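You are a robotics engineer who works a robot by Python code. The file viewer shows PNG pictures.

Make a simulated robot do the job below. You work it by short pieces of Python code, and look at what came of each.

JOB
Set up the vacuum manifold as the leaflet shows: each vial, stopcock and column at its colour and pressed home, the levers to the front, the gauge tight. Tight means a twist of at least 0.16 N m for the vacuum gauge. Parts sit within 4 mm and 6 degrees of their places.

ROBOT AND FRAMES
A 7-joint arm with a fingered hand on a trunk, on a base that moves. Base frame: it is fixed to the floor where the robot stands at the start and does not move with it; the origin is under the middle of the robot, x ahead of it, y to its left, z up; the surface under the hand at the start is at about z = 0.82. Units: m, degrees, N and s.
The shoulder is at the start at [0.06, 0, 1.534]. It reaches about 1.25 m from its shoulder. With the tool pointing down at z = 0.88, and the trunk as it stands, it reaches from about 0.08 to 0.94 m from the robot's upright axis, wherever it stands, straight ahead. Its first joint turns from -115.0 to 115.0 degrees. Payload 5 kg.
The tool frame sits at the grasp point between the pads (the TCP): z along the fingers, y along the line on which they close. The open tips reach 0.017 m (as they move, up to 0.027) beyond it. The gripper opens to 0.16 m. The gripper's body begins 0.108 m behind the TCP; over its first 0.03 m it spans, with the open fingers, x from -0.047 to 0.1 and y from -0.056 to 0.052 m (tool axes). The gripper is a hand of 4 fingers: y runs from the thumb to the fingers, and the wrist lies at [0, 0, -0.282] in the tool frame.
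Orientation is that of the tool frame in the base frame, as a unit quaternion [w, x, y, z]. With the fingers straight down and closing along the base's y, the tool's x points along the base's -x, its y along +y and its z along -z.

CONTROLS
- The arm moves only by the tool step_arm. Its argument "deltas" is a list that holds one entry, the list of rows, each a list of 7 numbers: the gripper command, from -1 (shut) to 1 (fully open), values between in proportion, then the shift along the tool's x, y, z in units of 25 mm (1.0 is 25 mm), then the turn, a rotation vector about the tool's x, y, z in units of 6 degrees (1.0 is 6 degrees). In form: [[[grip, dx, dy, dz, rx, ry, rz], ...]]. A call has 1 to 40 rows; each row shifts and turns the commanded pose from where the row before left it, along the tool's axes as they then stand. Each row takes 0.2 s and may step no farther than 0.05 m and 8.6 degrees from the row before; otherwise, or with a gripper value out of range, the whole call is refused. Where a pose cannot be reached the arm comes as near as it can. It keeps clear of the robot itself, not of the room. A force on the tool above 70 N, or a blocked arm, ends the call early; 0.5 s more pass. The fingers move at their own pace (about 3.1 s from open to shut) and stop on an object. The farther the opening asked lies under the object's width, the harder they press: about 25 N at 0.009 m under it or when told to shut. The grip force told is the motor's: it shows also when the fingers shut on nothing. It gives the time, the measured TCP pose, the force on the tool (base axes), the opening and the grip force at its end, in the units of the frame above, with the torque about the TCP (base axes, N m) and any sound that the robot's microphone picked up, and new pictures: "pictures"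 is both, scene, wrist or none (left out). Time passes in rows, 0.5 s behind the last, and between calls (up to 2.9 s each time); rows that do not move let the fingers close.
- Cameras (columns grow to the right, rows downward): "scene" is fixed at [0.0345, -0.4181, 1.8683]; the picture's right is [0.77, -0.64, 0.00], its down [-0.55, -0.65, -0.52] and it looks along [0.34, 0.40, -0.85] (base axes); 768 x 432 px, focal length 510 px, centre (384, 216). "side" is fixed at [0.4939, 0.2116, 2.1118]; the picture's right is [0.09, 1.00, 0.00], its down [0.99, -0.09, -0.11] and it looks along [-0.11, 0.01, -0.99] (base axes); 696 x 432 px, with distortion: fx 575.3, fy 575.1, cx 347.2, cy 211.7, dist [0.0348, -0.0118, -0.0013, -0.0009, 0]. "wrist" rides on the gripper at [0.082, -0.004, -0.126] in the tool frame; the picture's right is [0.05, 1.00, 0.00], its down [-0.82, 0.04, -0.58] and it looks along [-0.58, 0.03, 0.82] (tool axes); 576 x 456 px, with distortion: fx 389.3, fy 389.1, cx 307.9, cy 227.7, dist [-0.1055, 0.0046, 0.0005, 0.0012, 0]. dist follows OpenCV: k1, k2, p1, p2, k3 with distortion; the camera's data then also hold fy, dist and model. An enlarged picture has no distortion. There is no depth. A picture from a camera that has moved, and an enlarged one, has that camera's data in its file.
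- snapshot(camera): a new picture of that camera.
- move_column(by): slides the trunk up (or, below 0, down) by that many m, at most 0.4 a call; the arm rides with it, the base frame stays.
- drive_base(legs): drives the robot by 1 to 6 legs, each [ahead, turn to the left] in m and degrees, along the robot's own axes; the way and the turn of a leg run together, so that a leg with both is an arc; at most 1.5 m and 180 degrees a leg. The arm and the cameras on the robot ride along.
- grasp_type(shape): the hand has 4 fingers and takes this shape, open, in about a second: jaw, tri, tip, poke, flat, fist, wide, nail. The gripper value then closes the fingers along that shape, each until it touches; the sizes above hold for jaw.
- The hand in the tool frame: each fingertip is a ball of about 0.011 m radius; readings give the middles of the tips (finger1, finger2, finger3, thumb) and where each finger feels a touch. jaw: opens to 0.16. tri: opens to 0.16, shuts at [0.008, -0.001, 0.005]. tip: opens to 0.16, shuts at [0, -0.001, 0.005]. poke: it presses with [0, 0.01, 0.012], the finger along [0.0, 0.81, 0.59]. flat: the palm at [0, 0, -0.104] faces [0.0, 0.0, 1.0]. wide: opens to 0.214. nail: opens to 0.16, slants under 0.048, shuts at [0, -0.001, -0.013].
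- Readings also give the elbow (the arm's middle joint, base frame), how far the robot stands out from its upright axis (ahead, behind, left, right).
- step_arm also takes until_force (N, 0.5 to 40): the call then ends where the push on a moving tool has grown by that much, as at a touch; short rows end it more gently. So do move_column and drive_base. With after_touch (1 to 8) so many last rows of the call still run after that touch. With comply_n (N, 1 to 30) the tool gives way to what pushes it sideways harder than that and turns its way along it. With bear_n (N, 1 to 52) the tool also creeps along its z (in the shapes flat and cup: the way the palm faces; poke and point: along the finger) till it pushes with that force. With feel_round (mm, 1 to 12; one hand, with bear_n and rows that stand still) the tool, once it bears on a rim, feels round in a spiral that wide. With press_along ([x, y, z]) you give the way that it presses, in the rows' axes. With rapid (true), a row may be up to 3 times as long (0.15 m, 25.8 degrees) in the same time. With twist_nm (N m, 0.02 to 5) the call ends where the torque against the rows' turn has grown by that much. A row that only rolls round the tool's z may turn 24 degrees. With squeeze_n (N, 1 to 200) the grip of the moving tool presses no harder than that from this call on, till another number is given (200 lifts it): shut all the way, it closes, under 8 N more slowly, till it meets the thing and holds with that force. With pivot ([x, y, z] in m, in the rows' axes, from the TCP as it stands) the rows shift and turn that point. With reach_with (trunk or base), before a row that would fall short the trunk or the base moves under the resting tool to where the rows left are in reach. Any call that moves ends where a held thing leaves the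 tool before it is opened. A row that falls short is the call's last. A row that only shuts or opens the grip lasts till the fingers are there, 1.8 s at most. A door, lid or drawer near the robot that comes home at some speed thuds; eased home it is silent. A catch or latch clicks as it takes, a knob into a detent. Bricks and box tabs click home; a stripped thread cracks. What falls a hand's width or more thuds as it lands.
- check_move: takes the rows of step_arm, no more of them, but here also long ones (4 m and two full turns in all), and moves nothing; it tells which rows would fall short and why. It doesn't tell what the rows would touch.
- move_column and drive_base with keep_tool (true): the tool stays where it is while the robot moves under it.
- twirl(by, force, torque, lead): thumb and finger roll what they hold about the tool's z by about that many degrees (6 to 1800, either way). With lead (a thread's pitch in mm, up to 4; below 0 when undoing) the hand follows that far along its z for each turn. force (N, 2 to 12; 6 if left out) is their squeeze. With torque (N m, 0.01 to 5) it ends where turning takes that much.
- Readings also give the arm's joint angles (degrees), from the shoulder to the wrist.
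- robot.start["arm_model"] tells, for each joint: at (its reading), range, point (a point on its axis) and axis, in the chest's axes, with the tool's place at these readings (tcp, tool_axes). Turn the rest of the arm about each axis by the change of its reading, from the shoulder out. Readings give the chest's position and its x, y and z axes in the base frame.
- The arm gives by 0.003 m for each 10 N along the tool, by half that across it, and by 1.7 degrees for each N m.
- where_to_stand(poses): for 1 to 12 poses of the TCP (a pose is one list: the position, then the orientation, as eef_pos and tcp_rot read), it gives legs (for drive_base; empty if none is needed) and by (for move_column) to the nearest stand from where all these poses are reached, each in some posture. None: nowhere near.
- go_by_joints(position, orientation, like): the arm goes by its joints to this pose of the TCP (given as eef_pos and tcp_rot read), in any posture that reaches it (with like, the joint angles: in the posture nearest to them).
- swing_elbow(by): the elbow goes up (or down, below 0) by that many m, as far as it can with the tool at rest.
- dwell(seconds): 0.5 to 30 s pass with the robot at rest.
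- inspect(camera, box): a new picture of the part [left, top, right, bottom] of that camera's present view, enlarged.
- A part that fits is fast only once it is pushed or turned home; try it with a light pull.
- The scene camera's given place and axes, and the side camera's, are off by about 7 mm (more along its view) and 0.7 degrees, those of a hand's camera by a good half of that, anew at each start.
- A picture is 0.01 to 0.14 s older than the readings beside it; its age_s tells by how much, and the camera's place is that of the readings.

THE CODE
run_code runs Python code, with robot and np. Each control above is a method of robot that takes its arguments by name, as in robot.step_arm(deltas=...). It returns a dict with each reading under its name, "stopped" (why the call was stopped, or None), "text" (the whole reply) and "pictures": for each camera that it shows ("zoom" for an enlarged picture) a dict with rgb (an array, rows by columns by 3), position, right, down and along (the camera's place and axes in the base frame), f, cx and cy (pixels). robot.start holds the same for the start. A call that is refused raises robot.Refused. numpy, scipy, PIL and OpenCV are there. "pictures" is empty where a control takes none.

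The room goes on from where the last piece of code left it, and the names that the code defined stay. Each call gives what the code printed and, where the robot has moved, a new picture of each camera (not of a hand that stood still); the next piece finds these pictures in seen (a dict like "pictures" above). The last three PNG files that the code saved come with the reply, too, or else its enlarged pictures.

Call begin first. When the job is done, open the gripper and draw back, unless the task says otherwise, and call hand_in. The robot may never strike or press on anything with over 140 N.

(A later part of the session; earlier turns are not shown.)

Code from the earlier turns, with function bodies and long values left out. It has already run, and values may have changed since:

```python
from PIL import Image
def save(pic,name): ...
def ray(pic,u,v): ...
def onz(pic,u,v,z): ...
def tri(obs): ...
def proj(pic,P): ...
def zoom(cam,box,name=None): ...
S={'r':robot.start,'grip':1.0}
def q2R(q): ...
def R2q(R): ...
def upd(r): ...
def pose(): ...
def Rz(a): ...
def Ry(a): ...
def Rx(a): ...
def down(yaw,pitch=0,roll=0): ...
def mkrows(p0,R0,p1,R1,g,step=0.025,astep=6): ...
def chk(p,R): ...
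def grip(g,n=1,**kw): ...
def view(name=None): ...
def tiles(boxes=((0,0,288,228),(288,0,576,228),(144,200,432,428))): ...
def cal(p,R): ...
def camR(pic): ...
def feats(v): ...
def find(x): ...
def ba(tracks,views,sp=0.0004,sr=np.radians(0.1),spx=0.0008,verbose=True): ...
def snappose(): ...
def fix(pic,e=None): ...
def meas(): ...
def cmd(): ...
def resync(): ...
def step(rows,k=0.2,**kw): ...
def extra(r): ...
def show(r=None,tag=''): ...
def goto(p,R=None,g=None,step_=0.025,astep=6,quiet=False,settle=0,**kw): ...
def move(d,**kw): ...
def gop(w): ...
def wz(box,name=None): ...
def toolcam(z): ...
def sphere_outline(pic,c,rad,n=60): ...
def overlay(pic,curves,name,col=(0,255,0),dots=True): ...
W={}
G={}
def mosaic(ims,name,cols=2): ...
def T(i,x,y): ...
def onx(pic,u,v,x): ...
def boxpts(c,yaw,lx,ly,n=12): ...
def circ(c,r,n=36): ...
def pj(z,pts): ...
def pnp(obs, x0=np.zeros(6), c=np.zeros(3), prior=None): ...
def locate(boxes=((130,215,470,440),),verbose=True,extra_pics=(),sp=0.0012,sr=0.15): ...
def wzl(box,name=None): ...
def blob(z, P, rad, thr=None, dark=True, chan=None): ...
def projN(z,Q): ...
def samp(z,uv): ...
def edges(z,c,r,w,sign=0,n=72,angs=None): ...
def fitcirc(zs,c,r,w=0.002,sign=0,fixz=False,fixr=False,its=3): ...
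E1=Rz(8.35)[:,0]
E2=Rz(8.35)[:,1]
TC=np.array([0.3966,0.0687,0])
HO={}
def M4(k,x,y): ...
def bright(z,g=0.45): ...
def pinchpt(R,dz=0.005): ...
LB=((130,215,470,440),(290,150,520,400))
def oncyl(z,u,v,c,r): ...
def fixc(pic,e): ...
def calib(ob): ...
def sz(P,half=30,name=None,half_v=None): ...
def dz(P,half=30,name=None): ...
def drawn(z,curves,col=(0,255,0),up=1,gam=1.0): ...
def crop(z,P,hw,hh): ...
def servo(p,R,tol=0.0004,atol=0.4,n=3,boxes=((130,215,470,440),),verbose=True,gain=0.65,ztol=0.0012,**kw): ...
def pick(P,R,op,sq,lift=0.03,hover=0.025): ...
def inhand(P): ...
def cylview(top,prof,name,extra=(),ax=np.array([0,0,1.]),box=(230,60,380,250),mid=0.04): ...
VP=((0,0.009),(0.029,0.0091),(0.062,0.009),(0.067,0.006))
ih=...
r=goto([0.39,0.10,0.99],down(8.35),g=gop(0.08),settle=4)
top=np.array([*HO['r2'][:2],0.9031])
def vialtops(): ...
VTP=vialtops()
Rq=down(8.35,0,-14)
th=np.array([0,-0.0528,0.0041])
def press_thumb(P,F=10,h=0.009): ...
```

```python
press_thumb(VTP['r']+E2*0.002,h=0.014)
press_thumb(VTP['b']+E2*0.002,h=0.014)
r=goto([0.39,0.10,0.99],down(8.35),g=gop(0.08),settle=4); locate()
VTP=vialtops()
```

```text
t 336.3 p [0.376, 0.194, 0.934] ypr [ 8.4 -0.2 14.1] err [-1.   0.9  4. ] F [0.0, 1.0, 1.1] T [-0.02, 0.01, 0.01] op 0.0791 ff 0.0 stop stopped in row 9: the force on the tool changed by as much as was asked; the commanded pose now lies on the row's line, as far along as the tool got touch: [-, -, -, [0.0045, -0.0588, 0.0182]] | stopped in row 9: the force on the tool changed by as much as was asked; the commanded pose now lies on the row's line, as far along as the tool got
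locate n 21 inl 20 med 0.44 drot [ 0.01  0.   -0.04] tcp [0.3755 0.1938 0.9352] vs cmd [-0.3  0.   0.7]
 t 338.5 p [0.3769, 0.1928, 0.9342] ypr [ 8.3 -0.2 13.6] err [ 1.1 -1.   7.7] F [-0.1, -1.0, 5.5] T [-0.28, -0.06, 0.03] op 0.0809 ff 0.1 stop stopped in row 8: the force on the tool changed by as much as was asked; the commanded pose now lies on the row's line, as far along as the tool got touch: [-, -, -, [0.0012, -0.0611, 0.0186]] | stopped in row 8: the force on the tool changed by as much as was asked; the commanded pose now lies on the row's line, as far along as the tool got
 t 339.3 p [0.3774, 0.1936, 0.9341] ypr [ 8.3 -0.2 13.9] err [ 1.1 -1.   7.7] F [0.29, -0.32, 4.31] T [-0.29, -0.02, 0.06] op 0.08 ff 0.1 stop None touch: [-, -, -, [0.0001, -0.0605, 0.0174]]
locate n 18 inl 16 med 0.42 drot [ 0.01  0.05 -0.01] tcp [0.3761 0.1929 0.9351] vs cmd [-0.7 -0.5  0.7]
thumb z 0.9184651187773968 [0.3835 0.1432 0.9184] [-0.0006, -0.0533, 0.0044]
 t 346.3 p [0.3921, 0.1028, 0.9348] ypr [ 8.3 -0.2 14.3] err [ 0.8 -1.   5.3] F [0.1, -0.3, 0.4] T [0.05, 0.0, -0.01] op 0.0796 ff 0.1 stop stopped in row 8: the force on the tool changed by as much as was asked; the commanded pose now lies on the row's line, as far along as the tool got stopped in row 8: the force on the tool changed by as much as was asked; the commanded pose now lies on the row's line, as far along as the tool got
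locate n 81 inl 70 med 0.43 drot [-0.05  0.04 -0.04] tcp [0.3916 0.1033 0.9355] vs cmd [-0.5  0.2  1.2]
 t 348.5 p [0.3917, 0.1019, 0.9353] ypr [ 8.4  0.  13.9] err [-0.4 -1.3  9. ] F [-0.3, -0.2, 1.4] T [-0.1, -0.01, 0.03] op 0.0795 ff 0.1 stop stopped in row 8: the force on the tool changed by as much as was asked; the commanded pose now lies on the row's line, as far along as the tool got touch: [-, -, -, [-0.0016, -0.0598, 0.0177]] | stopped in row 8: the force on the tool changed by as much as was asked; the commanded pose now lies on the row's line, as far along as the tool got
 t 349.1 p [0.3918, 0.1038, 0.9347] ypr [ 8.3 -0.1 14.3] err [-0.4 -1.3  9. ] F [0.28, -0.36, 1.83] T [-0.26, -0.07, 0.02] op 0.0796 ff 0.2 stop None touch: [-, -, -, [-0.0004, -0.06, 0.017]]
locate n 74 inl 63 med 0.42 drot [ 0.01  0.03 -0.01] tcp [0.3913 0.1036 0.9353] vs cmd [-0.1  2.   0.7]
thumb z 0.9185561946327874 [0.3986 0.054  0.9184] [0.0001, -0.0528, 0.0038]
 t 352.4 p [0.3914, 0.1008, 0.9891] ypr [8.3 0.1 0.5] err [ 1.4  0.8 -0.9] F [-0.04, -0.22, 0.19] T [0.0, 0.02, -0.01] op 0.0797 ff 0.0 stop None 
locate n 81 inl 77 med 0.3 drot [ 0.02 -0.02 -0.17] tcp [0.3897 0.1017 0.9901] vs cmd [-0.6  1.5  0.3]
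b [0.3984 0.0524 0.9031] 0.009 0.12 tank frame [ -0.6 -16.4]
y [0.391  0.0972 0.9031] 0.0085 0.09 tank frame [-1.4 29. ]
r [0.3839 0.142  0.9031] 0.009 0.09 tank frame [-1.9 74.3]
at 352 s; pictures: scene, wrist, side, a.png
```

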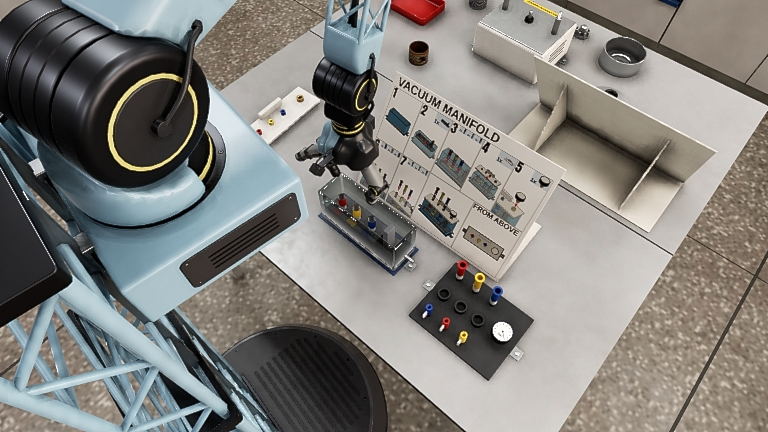

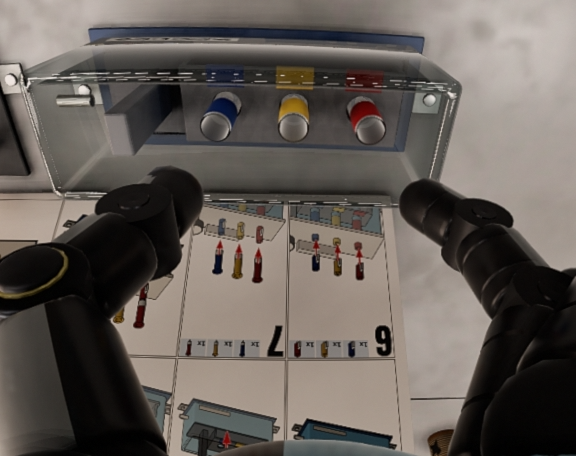

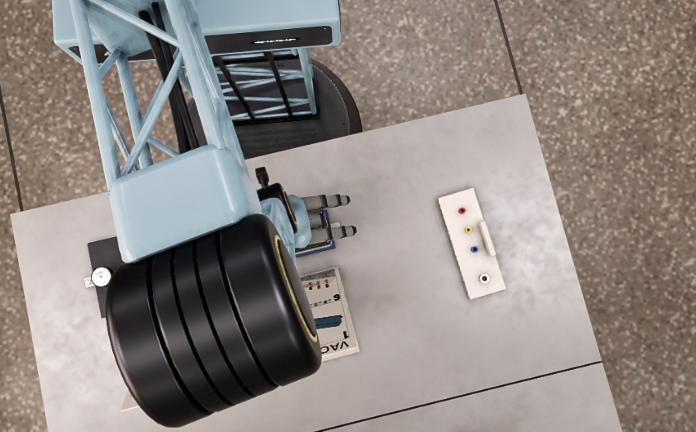

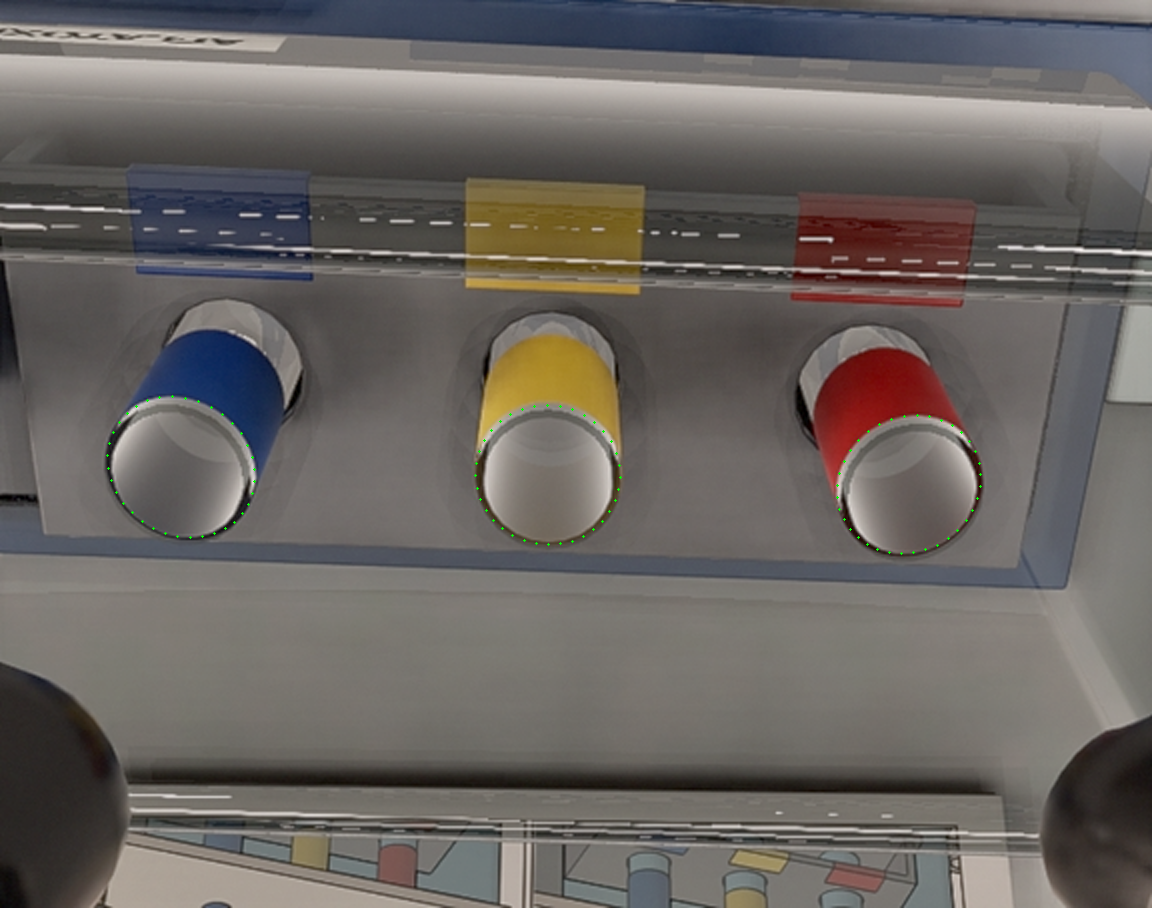

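```python
goto([0.40,0.30,1.0],down(11.6),quiet=True)
r=upd(robot.grasp_type(shape='jaw')); S['grip']=1.0
Rl=down(11.6,0,-1)
goto([0.40,0.50,0.95],Rl,g=gop(0.07),settle=3); LV=[wz([150,30,450,300])]
goto([0.43,0.527,0.90],Rl,g=gop(0.05),step_=0.015,settle=3); LV.append(wz([130,20,450,300]))
mosaic(LV,'a.png'); print(S['r']['fingertips'])
```

```text
t 358.2 p [0.4002, 0.5001, 0.9503] ypr [11.3  0.1  1. ] err [0.2 0.1 0.3] F [0.38, 0.13, 0.12] T [-0.03, 0.02, -0.03] op 0.073 ff 1.5 stop None 
 t 359.9 p [0.4307, 0.5282, 0.901] ypr [11.4  0.1  1. ] err [0.7 1.2 1. ] F [0.23, -0.15, -0.11] T [0.01, 0.02, -0.02] op 0.0491 ff 0.1 stop None 
[[0.0298, 0.0361, 0.0061], [0.0001, 0.0352, 0.0076], [-0.0302, 0.0365, 0.0066], [0.0007, -0.0377, 0.0045]]
at 360 s; pictures: scene, wrist, side, a.png
```

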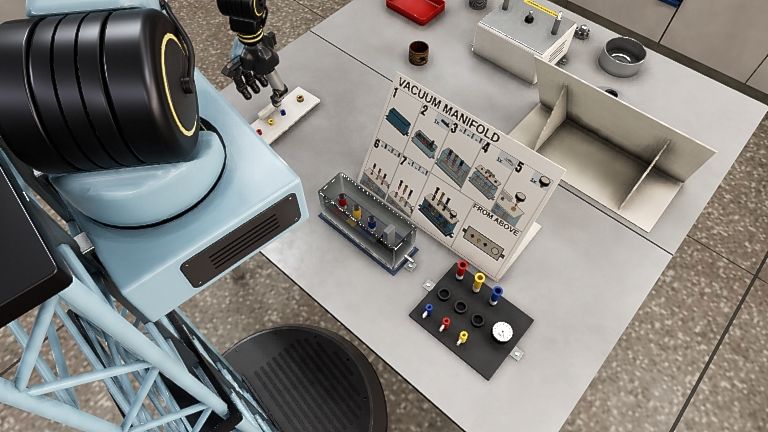

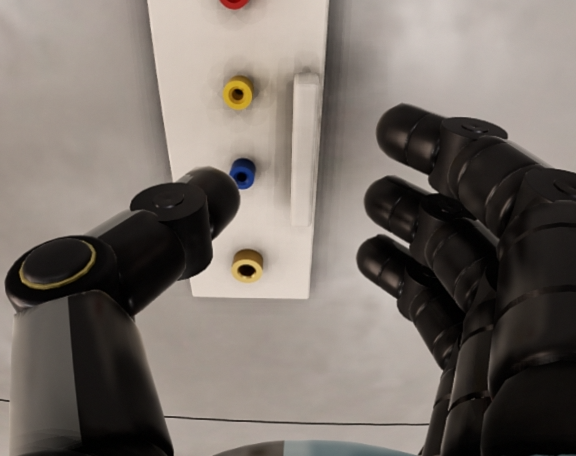

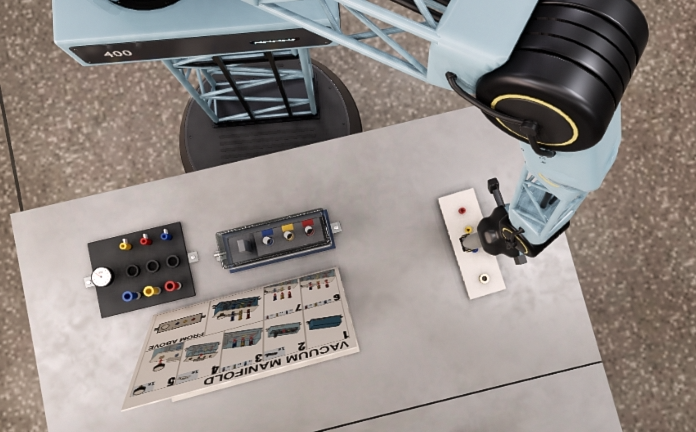

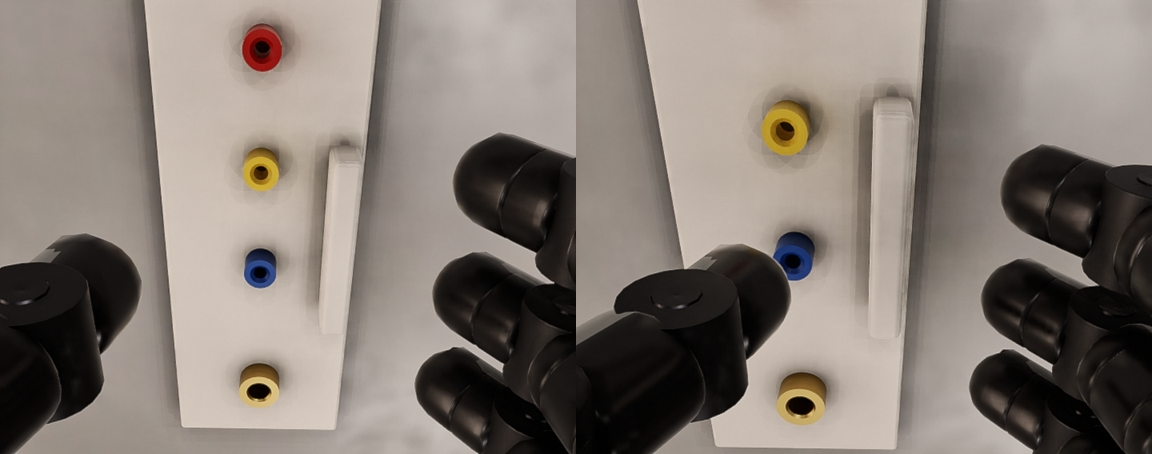

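```python
LZ=[W['lid1'],W['lid2']]+LV
LPs={}
for k,r0,zs in (('pr',0.007,LZ[:3]),('py',0.007,LZ),('pb',0.007,LZ[:3]),('pg',0.010,LZ)):
    c,r_,m,n=fitcirc(zs,G[k],r0,w=0.0015); LPs[k]=c; print(k,c,round(r_,4),round(m,2),n)
d=LPs['pg']-LPs['pr']; ly=np.degrees(np.arctan2(d[1],d[0])); print(ly,np.linalg.norm(d))
RL=Rz(ly); LC=LPs['pr']+RL@[0.075,0,0]
def lf(P): return np.round(RL.T@(np.array(P)-LC)*1000,1)
for k in LPs: print(k,lf(LPs[k]))
A,B=LV
for k,(a,b,c) in {'rib+-':((319,334),(870-576,337),(267,343)),'rib++':((341,334),(900-576,339),(275,366)),'rib--':((332,163),(873-576,112),(406,288)),'rib-+':((359,163),(912-576,113),(412,311)),'l+-':((181,427),(716-576,446),(79,294)),'l++':((336,429),(897-576,450),(168,392))}.items():
    p,e_=tri([(A,*a),(B,*b),(W['lid2'],*c)]); print(k,p,lf(p),e_)
for k in ('l--','l-+'): print(k,lf(G[k]))
```

```text
pr [0.3669 0.4829 0.8463] 0.0069 0.12 201
py [0.4108 0.4917 0.8462] 0.007 0.15 258
pb [0.4549 0.5006 0.846 ] 0.007 0.12 201
pg [0.5207 0.514  0.8456] 0.01 0.2 257
11.42863897510109 0.15690227648531754
pr [-75.  -0.   0.]
py [-30.2  -0.   -0.2]
pb [14.7 -0.1 -0.4]
pg [81.9 -0.  -0.7]
rib+- [0.475  0.5327 0.8507] [40.8 27.3  4.4] [1.26, 2.2, 3.28]
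rib++ [0.472  0.543  0.8549] [39.9 38.1  8.6] [1.5, 1.43, 0.12]
rib-- [0.3965 0.5164 0.8539] [-39.4  26.9   7.6] [1.01, 1.23, 2.18]
rib-+ [0.3943 0.527  0.857 ] [-39.4  37.8  10.7] [1.07, 0.82, 0.31]
l+- [0.5631 0.4806 0.834 ] [116.9 -41.2 -12.3] [0.62, 0.92, 0.73]
l++ [0.5487 0.5629 0.8323] [119.   42.4 -14. ] [0.51, 1.12, 0.61]
l-- [-117.6  -41.4  -13.7]
l-+ [-117.3   41.5  -11.6]
at 360 s; pictures: none, as the robot has not moved
```

```python
Rl=down(11.43,0,-1)
gp=LC+RL@[-0.004,0.0325,0]; gp[2]=0.8537
goto(gp+[0,0,0.02],Rl,g=gop(0.022),step_=0.008,settle=4)
r=goto(gp,Rl,step_=0.003,until_force=3,settle=2)
r=grip(-1,8,squeeze_n=30); show(r); print(r['fingertips'])
W['l0']=wz([100,0,450,330])
r=move([0,0,0.03],step_=0.004,settle=4); print(r['fingertips'])
W['l1']=wz([100,0,450,330]); mosaic([W['l0'],W['l1']],'a.png')
sz(LC+[0,0,0.03],55,'b.png');
```

```text
t 361.6 p [0.4304, 0.5306, 0.876] ypr [11.3  0.1  1. ] err [0.3 1.8 2.3] F [0.1, -0.1, 0.02] T [0.01, 0.02, -0.02] op 0.0223 ff 0.1 stop None 
 t 363.6 p [0.4315, 0.5298, 0.8539] ypr [11.3  0.1  1. ] err [1.4 1.  0.2] F [0.89, 0.26, 0.36] T [-0.04, 0.05, 0.0] op 0.0223 ff 0.0 stop None 
 t 366.0 p [0.4316, 0.5299, 0.8536] ypr [11.4  0.   1. ] err [ 1.2  0.9 -0.1] F [-0.03, 0.17, -0.1] T [0.06, -0.04, 0.02] op 0.0067 ff 24.7 stop None touch: [[0.0302, 0.0057, 0.0065], [0.0, 0.0052, 0.0062], [-0.0296, 0.0047, 0.0064], [0.0005, -0.0073, 0.0034]]
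[[0.0304, 0.0133, 0.006], [-0.0002, 0.0132, 0.0056], [-0.0302, 0.0135, 0.0074], [-0.0003, -0.0161, 0.003]]
 t 368.5 p [0.4307, 0.5294, 0.8849] ypr [11.4  0.   1. ] err [0.3 0.4 1.2] F [-0.32, 0.06, -1.9] T [0.07, 0.02, 0.03] op 0.0067 ff 25.1 stop None touch: [[0.0304, 0.0045, 0.0069], [-0.0012, 0.0053, 0.0059], [-0.0295, 0.0054, 0.0064], [-0.0003, -0.0067, 0.0039]]
[[0.0304, 0.0133, 0.006], [-0.0002, 0.0132, 0.0056], [-0.0302, 0.0135, 0.0074], [-0.0003, -0.0161, 0.003]]
at 369 s; pictures: scene, wrist, side, a.png, b.png
```

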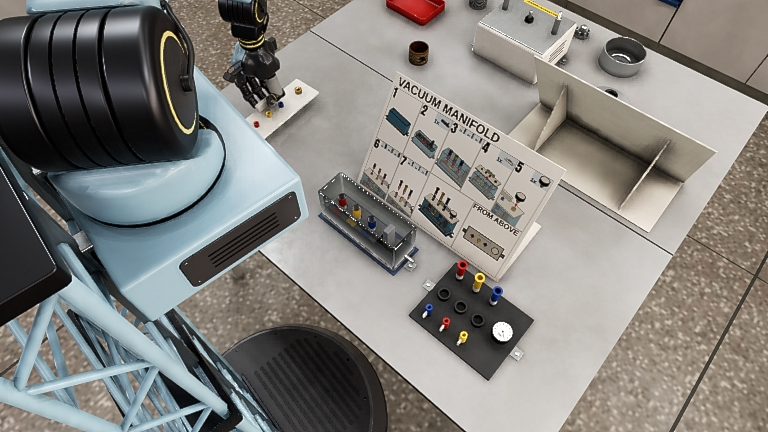

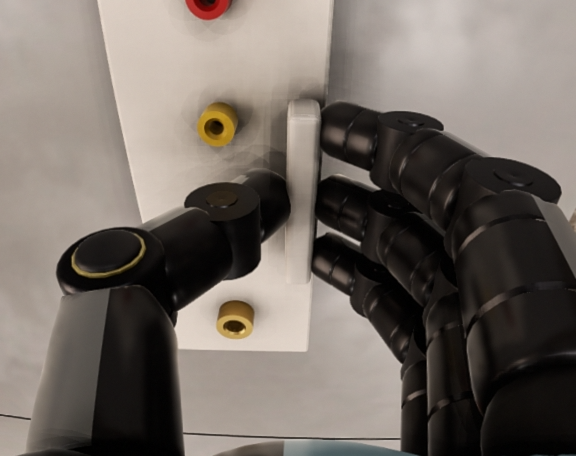

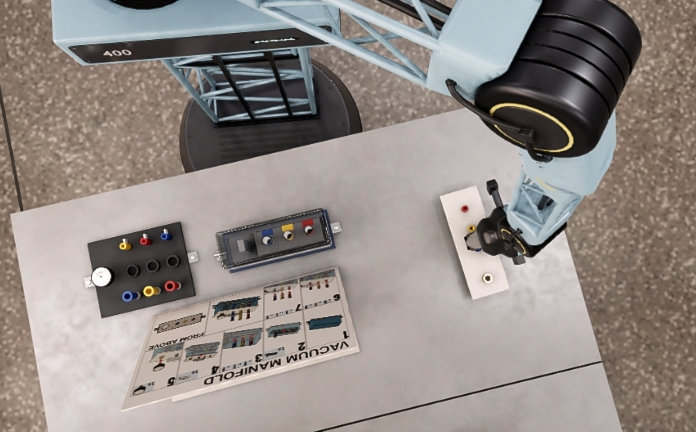

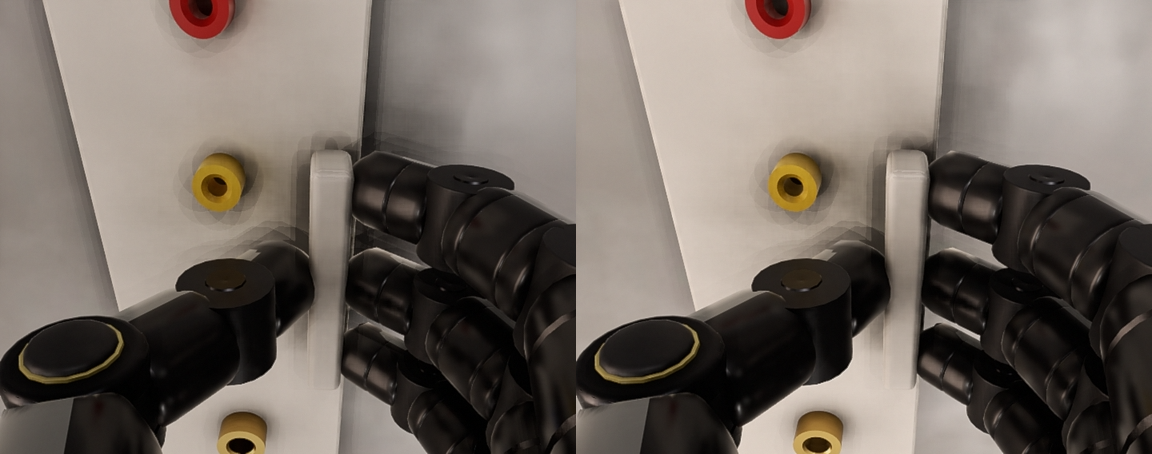

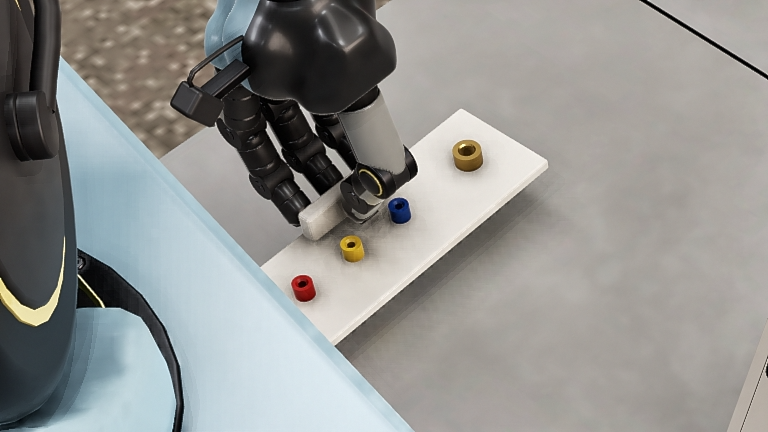

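```python
goto([0.42,0.50,0.99],step_=0.015,quiet=True)
RLt=down(-81.65,0,-1)
goto([0.40,0.40,0.995],RLt,step_=0.015,astep=4)
tl=TC+E1*0.0325+E2*0.004
print(chk(tl+[0,0,0.99],RLt))
goto(tl+[0,0,0.995],RLt,step_=0.018)
goto(tl+[0,0,0.97],RLt,step_=0.008,settle=3); print(S['r']['joint angles'])
locate(boxes=((300,0,576,230),(130,215,470,440)))
W['l2']=wzl([60,0,450,380],'a.png'); W['l2s']=sz(TC+[0,0,0.93],70,'b.png',45); W['l2d']=dz(TC+[0,0,0.93],70,'c.png')
```

```text
t 375.8 p [0.4008, 0.4001, 0.9958] ypr [-81.7   0.2   1.1] err [0.8 0.1 0.8] F [-0.4, 0.3, -1.1] T [0.01, -0.03, 0.03] op 0.0063 ff 24.9 stop None touch: [[0.0293, 0.0052, 0.0057], [0.0008, 0.0055, 0.0051], [-0.0297, 0.0052, 0.0075], [0.0, -0.0062, 0.0033]]
every row is in reach
fingertips at the last pose, as now bent (base frame): [[0.437, 0.109, 0.983], [0.441, 0.079, 0.983], [0.445, 0.049, 0.982], [0.412, 0.075, 0.985]]
 t 380.0 p [0.4274, 0.0765, 0.9946] ypr [-81.6   0.2   1.1] err [-0.8 -0.9 -0.4] F [-0.1, 0.4, -1.4] T [0.02, -0.03, 0.03] op 0.0063 ff 24.9 stop None touch: [[0.0297, 0.0057, 0.0059], [-0.0004, 0.0046, 0.0057], [-0.0295, 0.0052, 0.0065], [-0.0003, -0.0071, 0.0033]]
 t 381.5 p [0.4286, 0.0767, 0.969] ypr [-81.6   0.2   1.1] err [ 0.4 -0.7 -1. ] F [-0.08, 0.11, -1.95] T [0.01, -0.08, -0.03] op 0.0063 ff 25.0 stop None touch: [[0.0296, 0.0048, 0.0066], [0.0001, 0.0046, 0.0047], [-0.0291, 0.0047, 0.0065], [-0.0002, -0.007, 0.004]]
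[1.2, 66.9, 11.4, 132.4, 27.9, -22.2, -31.3]
locate n 19 inl 11 med 0.77 drot [ 0.05 -0.04 -0.01] tcp [0.4281 0.077  0.9687] vs cmd [-0.2 -0.2 -1.1]
at 382 s; pictures: scene, wrist, side, a.png, b.png, c.png
```

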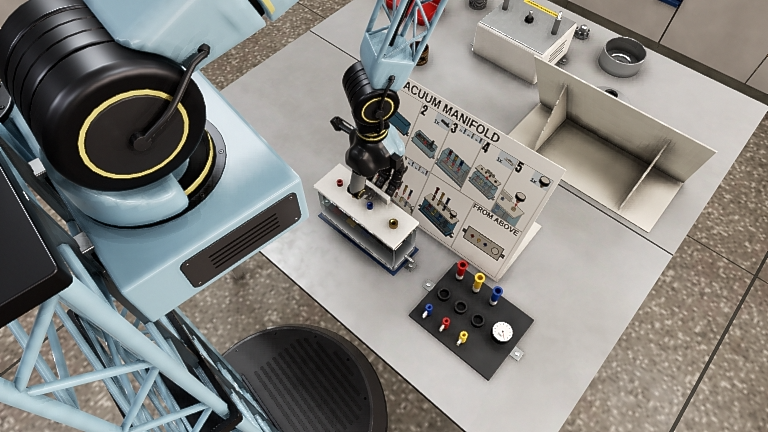

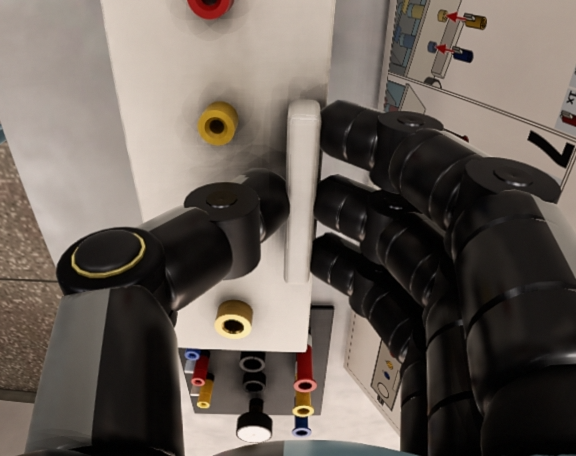

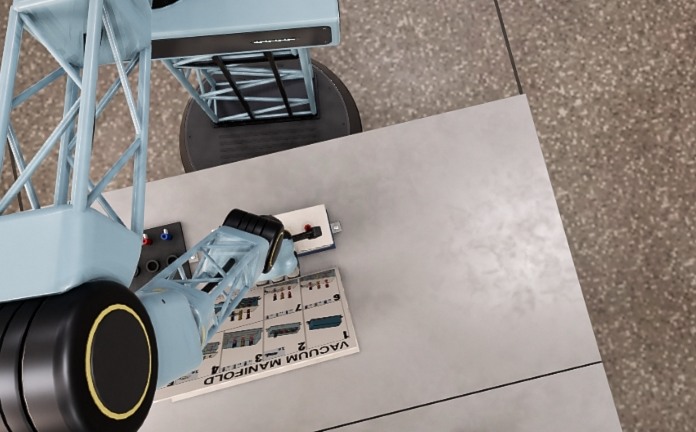

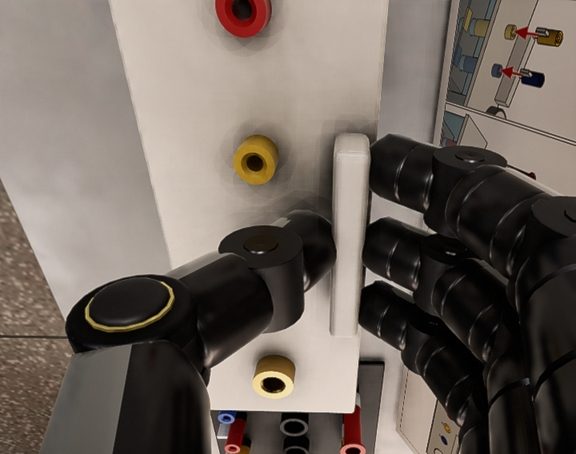

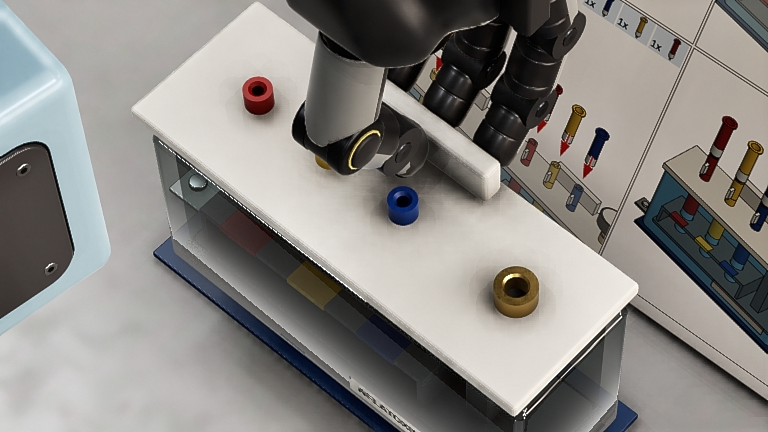

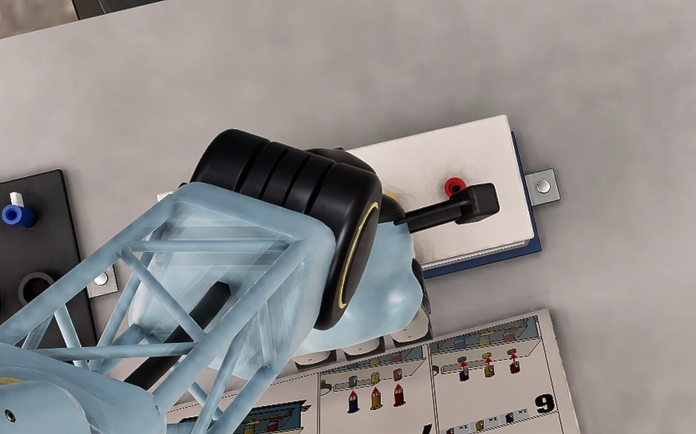

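```python
zw,zs,zd=W['l2'],W['l2s'],W['l2d']
def tf(P): return np.round([(P-TC)@E1*1000,(P-TC)@E2*1000,P[2]*1000],1)
p,e_=tri([(zs,516,284),(zw,273,383)]); print('g',tf(p),e_); c,r_,m,n=fitcirc([zs,zw],p,0.010,w=0.0012); print(tf(c),r_,m)
zt=c[2]
p,e_=tri([(zs,258,89),(zw,244,7),(zd,455,187)]); print('r',tf(p),e_); c,r_,m,n=fitcirc([zs,zw],p,0.007,w=0.0012); print(tf(c),r_,m)
for k,z,u in (('b',zs,(403,199)),('y',zw,(255,163))):
    c,r_,m,n=fitcirc([z],onz(z,*u,zt),0.007,w=0.001,fixz=True); print(k,tf(c),r_,m)
for k,z,u in (('FL',zs,(132,107)),('BL',zs,(256,2)),('BR',zs,(639,286)),('FR',zs,(513,409)),('FL',zd,(505,115)),('BL',zd,(534,237))): print(k,tf(onz(z,*u,zt-0.0125)))
print(tf(onz(zs,153,254,0.826)),tf(onz(zs,637,414,0.826)),tf(onz(zd,541,251,0.826)))
```

```text
g [ -1.2 -79.7 958.8] [0.45, 0.45]
[ -1.7 -80.3 959.3] 0.009985029687058493 0.12006225379022732
r [  0.4  75.9 959.5] [0.79, 0.63, 1.37]
[ -0.6  76.4 960.6] 0.007018657410479649 0.07465296558015763
b [ -0.9 -13.1 959.3] 0.006977116157782075 0.04926665647013006
y [ -1.1  31.1 959.3] 0.00694332210348907 0.05821800313838199
FL [-39.9 120.1 946.8]
BL [ 41.9 119.6 946.8]
BR [  39.9 -116.6  946.8]
FR [ -43.3 -115.   946.8]
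FL [-39.4 117.4 946.8]
BL [ 44.  117.3 946.8]
[-45.4 119.4 826. ] [  44.7 -120.7  826. ] [ 44.8 120.1 826. ]
at 382 s; pictures: none, as the robot has not moved
```

```python
goto(S['cp']+E1*0.0011-E2*0.0015+[0,0,-0.005],Rz(0.4)@S['cR'],step_=0.002,settle=3)
def lidcheck(zt,name=None):
    zs=sz(TC+[0,0,0.93],70,name,45); out=[]
    for k,b,r0 in (('r',0.075,0.007),('b',-0.015,0.007),('g',-0.082,0.010)):
        c,r_,m,n=fitcirc([zs],TC+E2*b+[0,0,zt],r0,w=0.0018,fixz=True); print(k,tf(c),round(r_,4),round(m,2)); out.append(c)
    return out
locate(boxes=((300,0,576,230),(330,0,576,140)))
lidcheck(0.9595+S['vp'][2]-0.9690)
r=move([0,0,-0.016],step_=0.001,until_force=4,settle=2)
locate(boxes=((300,0,576,230),(330,0,576,140)))
lidcheck(0.9595+S['vp'][2]-0.9690,'a.png');
```

```text
t 382.8 p [0.4297, 0.0748, 0.9645] ypr [-81.6   0.2   1.1] err [ 0.1 -1.1 -0.3] F [0.45, -0.03, -1.82] T [0.01, -0.07, 0.02] op 0.0063 ff 24.7 stop None touch: [[0.0298, 0.0048, 0.0066], [0.0003, 0.0044, 0.0047], [-0.0299, 0.0053, 0.0072], [-0.0004, -0.0066, 0.0041]]
locate n 52 inl 30 med 0.8 drot [-0.01  0.    0.01] tcp [0.4288 0.0758 0.9645] vs cmd [-0.8  0.1 -0.2]
r [  0.4  75.8 955. ] 0.007 0.07
b [ -0.4 -14.4 955. ] 0.007 0.07
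g [ -1.1 -81.6 955. ] 0.01 0.06
 t 385.8 p [0.4305, 0.0769, 0.9541] ypr [-81.6   0.2   1.1] err [0.9 1.2 5.4] F [1.0, 0.6, -0.9] T [-0.02, -0.04, 0.03] op 0.0063 ff 24.9 stop stopped in row 12: the force on the tool changed by as much as was asked; the commanded pose now lies on the row's line, as far along as the tool got touch: [[0.0307, 0.0058, 0.0061], [0.001, 0.0056, 0.0049], [-0.0299, 0.0053, 0.007], [-0.0007, -0.0081, 0.0042]] | stopped in row 12: the force on the tool changed by as much as was asked; the commanded pose now lies on the row's line, as far along as the tool got
locate n 31 inl 13 med 0.94 drot [ 0.01 -0.05 -0.02] tcp [0.4296 0.0762 0.9547] vs cmd [-0.9 -0.3  0.3]
r [  0.9  76.2 945.2] 0.007 0.06
b [  0.3 -14.  945.2] 0.007 0.07
g [ -0.2 -81.1 945.2] 0.01 0.05
at 386 s; pictures: scene, wrist, side, a.png
```

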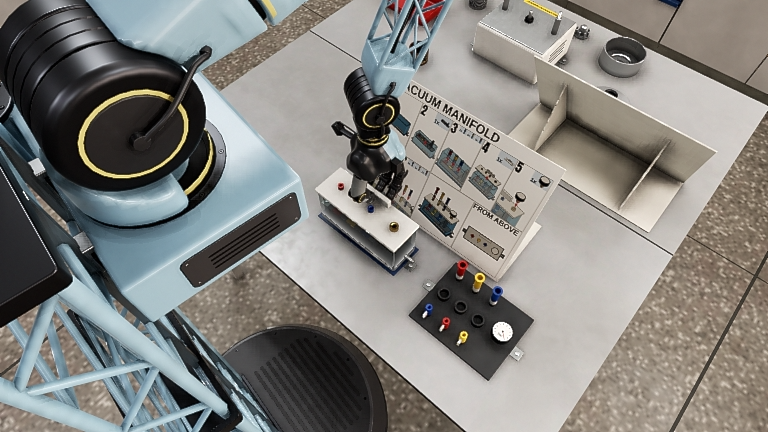

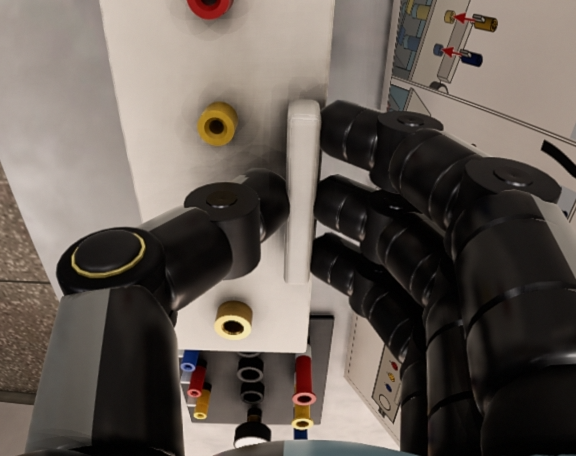

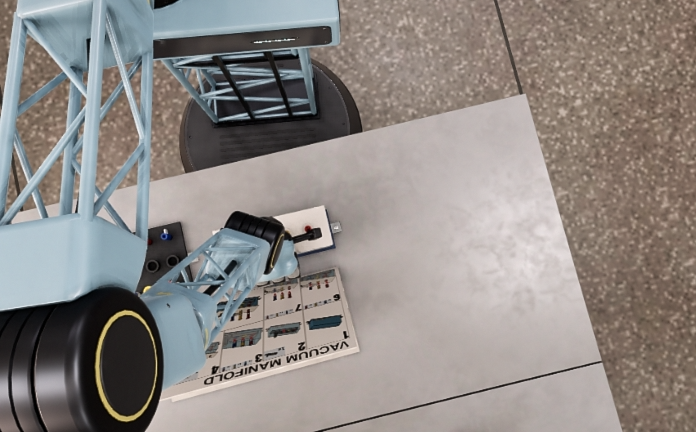

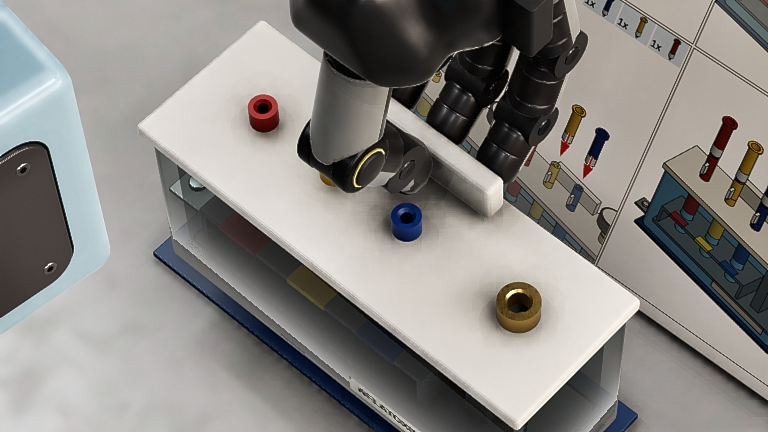

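```python
def push(dz_,n,fmax,g=-1,hold=3,**kw):
    for i in range(n):
        r=step([[g,*(S['cR'].T@np.array([0,0,dz_])/0.025),0,0,0]]+[[g,0,0,0,0,0,0]]*hold,k=0,**kw)
        print('  cmd z',round(S['cp'][2],4),'z',r['eef_pos'][2],'F',r['mean force'],'T',r['wrist_torque'],r['stopped'] or '',' '.join(l for l in r['text'].split('\n') if 'sound' in l or 'heard' in l or 'click' in l))
        if r['mean force'][2]*(-np.sign(dz_))>fmax or r['stopped']: break
    return r
push(-0.0008,8,7)
locate(boxes=((300,0,576,230),(330,0,576,140)))
lidcheck(0.9452);
push(0.0008,6,1.0)
r=grip(gop(0.02),4); show(r)
move([0,0,0.03],step_=0.005,until_force=4)
zs=sz(TC+[0,0,0.93],70,'a.png',45)
goto([0.385,0.07,1.03],down(-30),g=gop(0.1),quiet=True)
goto([0.37,0.07,1.02],down(8.35,-10),g=1.0,settle=3); locate()
LV=[wzl([110,30,330,200]),wzl([280,30,500,200])]; mosaic(LV,'b.png')
```

```text
cmd z 0.9536 z 0.9538 F [0.68, 0.91, 0.19] T [-0.01, -0.02, 0.05]  
  cmd z 0.9528 z 0.9537 F [-0.31, -0.38, 3.45] T [0.0, 0.0, 0.04]  
  cmd z 0.952 z 0.9536 F [-0.05, 0.22, 6.18] T [-0.03, -0.01, 0.04]  
  cmd z 0.9512 z 0.9536 F [-0.15, -0.36, 6.1] T [-0.06, -0.01, 0.01]  
  cmd z 0.9504 z 0.9538 F [0.39, -0.27, 9.16] T [-0.03, -0.03, 0.01]  
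locate n 37 inl 20 med 0.73 drot [ 0.   -0.09  0.03] tcp [0.4294 0.0762 0.9544] vs cmd [-1.1 -0.4  3.9]
r [  0.5  75.8 945.2] 0.007 0.05
b [  0.  -14.3 945.2] 0.007 0.05
g [ -0.2 -81.4 945.2] 0.01 0.06
  cmd z 0.9512 z 0.9539 F [0.06, -0.25, 7.59] T [-0.01, -0.01, 0.03]  
  cmd z 0.952 z 0.9539 F [-0.23, 0.13, 6.36] T [0.0, -0.06, 0.04]  
  cmd z 0.9528 z 0.954 F [-0.31, -0.01, 3.09] T [-0.04, -0.03, 0.03]  
  cmd z 0.9536 z 0.9541 F [-0.36, -0.07, 0.4] T [0.0, -0.03, 0.05]  
  cmd z 0.9544 z 0.9549 F [-0.1, -0.31, -1.39] T [-0.02, -0.03, -0.02]  
 t 396.5 p [0.4288, 0.0754, 0.9533] ypr [-81.2   0.1   1.1] err [-1.7 -1.2 -1.1] F [0.34, 0.2, -0.05] T [0.01, 0.02, -0.01] op 0.0202 ff 0.0 stop None 
 t 398.1 p [0.4292, 0.0753, 0.9832] ypr [-81.2   0.1   1.1] err [-1.3 -1.3 -1.2] F [0.4, -0.4, 0.3] T [0.0, 0.0, 0.0] op 0.0204 ff 0.2 stop None 
 t 402.4 p [0.3695, 0.0692, 1.019] ypr [ 8.4 -9.9 -0. ] err [-0.5 -0.8 -1. ] F [-0.09, 0.2, 0.06] T [-0.02, -0.02, -0.01] op 0.1591 ff 0.2 stop None 
locate n 91 inl 85 med 0.32 drot [ 0.08 -0.02  0.08] tcp [0.3699 0.069  1.02  ] vs cmd [ 0.  -0.8  0.2]
at 402 s; pictures: scene, wrist, side, a.png, b.png
```

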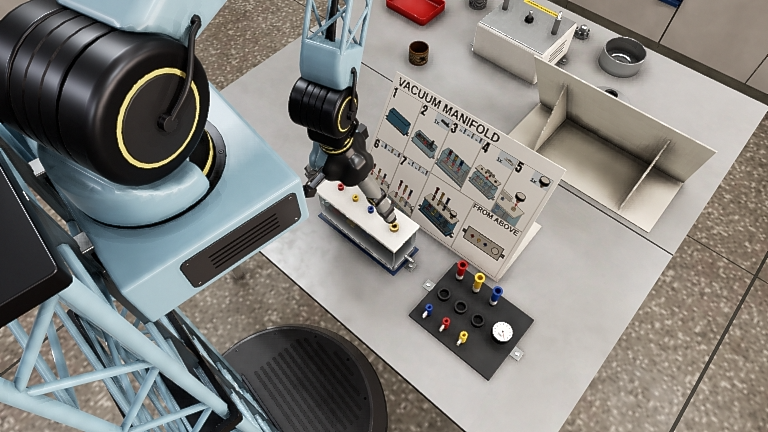

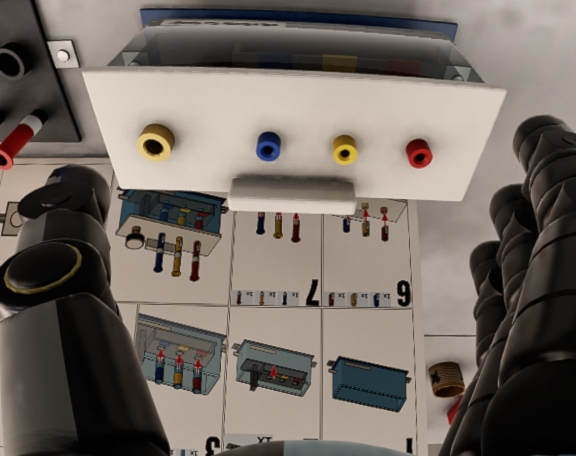

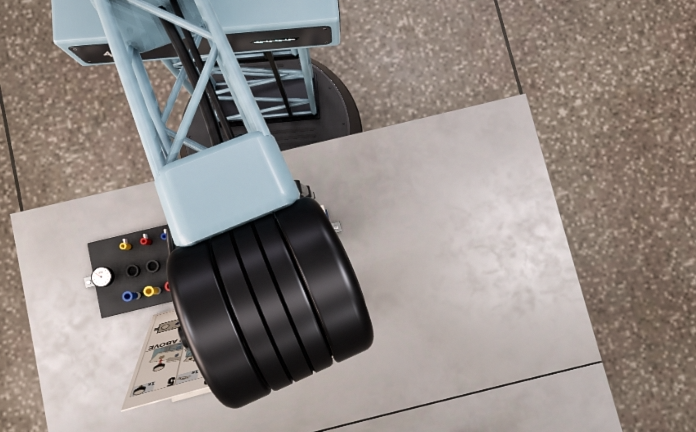

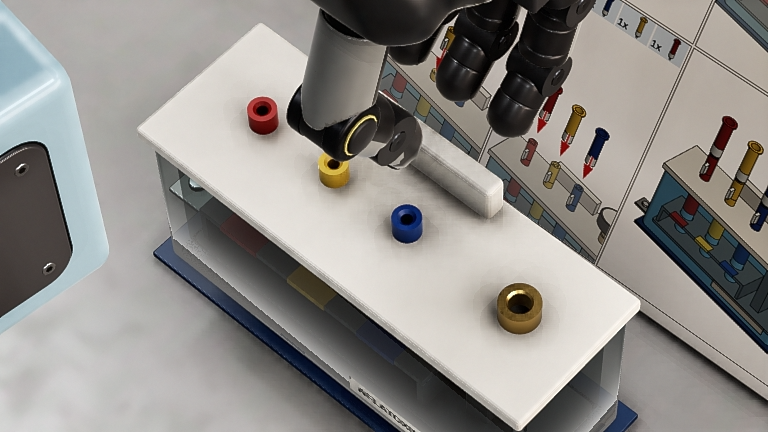

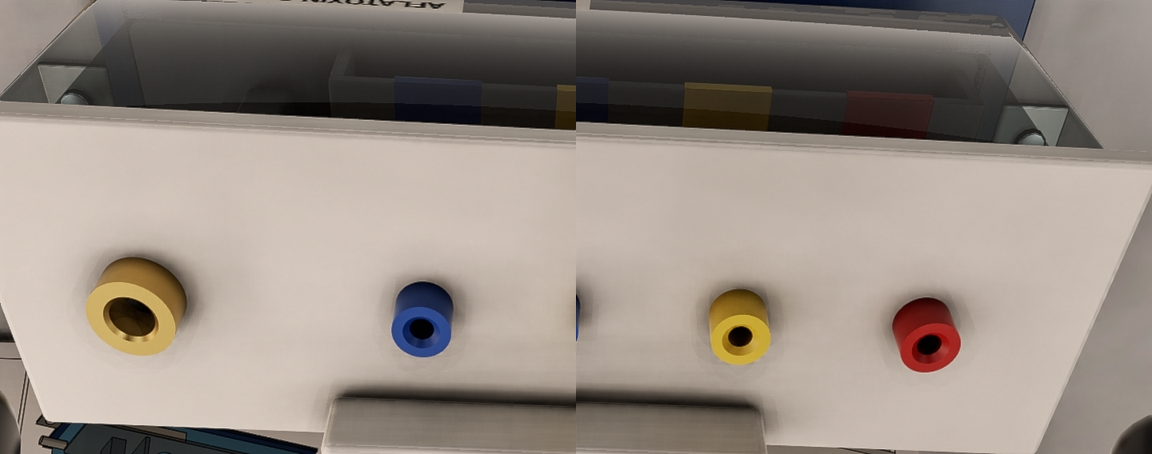

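```python
LVs=[LV]
for p,R in [([0.39,0.03,1.01],down(42)),([0.38,0.11,1.02],down(-28)),([0.385,0.07,1.0],down(8.35,10))]:
    goto(p,R,settle=3,quiet=True); locate(boxes=LB); LVs.append([wzl([110,30,330,230]),wzl([280,30,500,230])])
def bestz(lst,p):
    return max(lst,key=lambda z:(lambda u:min(u[0],576-u[0],u[1],454-u[1]))(proj(z,p)))
PO={}
for k,b,r0 in (('r',0.075,0.007),('y',0.030,0.007),('b',-0.015,0.007),('g',-0.082,0.010)):
    g=TC+E2*(b+0.0005)+[0,0,0.944]
    c,r_,m,n=fitcirc([bestz(l,g) for l in LVs],g,r0,w=0.0018); PO[k]=c; print(k,c,tf(c),round(r_,4),round(m,2),n)
goto([0.33,0.07,0.99],down(8.35),quiet=True)
print(chk([0.30,0.055,0.90],down(8.35,-42)))
```

```text
locate n 104 inl 100 med 0.29 drot [ 0.02 -0.03 -0.12] tcp [0.39   0.0292 1.0105] vs cmd [-0.1 -0.7  0.6]
locate n 232 inl 203 med 0.35 drot [ 0.04 -0.02 -0.02] tcp [0.3788 0.1098 1.0201] vs cmd [-0.9 -0.1  0.1]
locate n 127 inl 120 med 0.3 drot [ 0.01 -0.05 -0.03] tcp [0.3845 0.0695 1.0001] vs cmd [-0.4 -0.4  0.1]
r [0.385  0.1424 0.946 ] [ -0.8  74.6 946. ] 0.007 0.07 173
y [0.3916 0.0979 0.9457] [ -0.7  29.6 945.7] 0.007 0.06 285
b [0.3981 0.0534 0.9457] [ -0.8 -15.3 945.7] 0.007 0.06 254
g [ 0.4078 -0.0128  0.9459] [ -0.8 -82.2 945.9] 0.01 0.03 214
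every row is in reach
fingertips at the last pose, as now bent (base frame): [[0.269, 0.142, 0.875], [0.291, 0.144, 0.895], [0.313, 0.147, 0.915], [0.317, -0.037, 0.896]]
at 411 s; pictures: scene, wrist, side, 648_zoom.png, 649_zoom.png, 650_zoom.png
```

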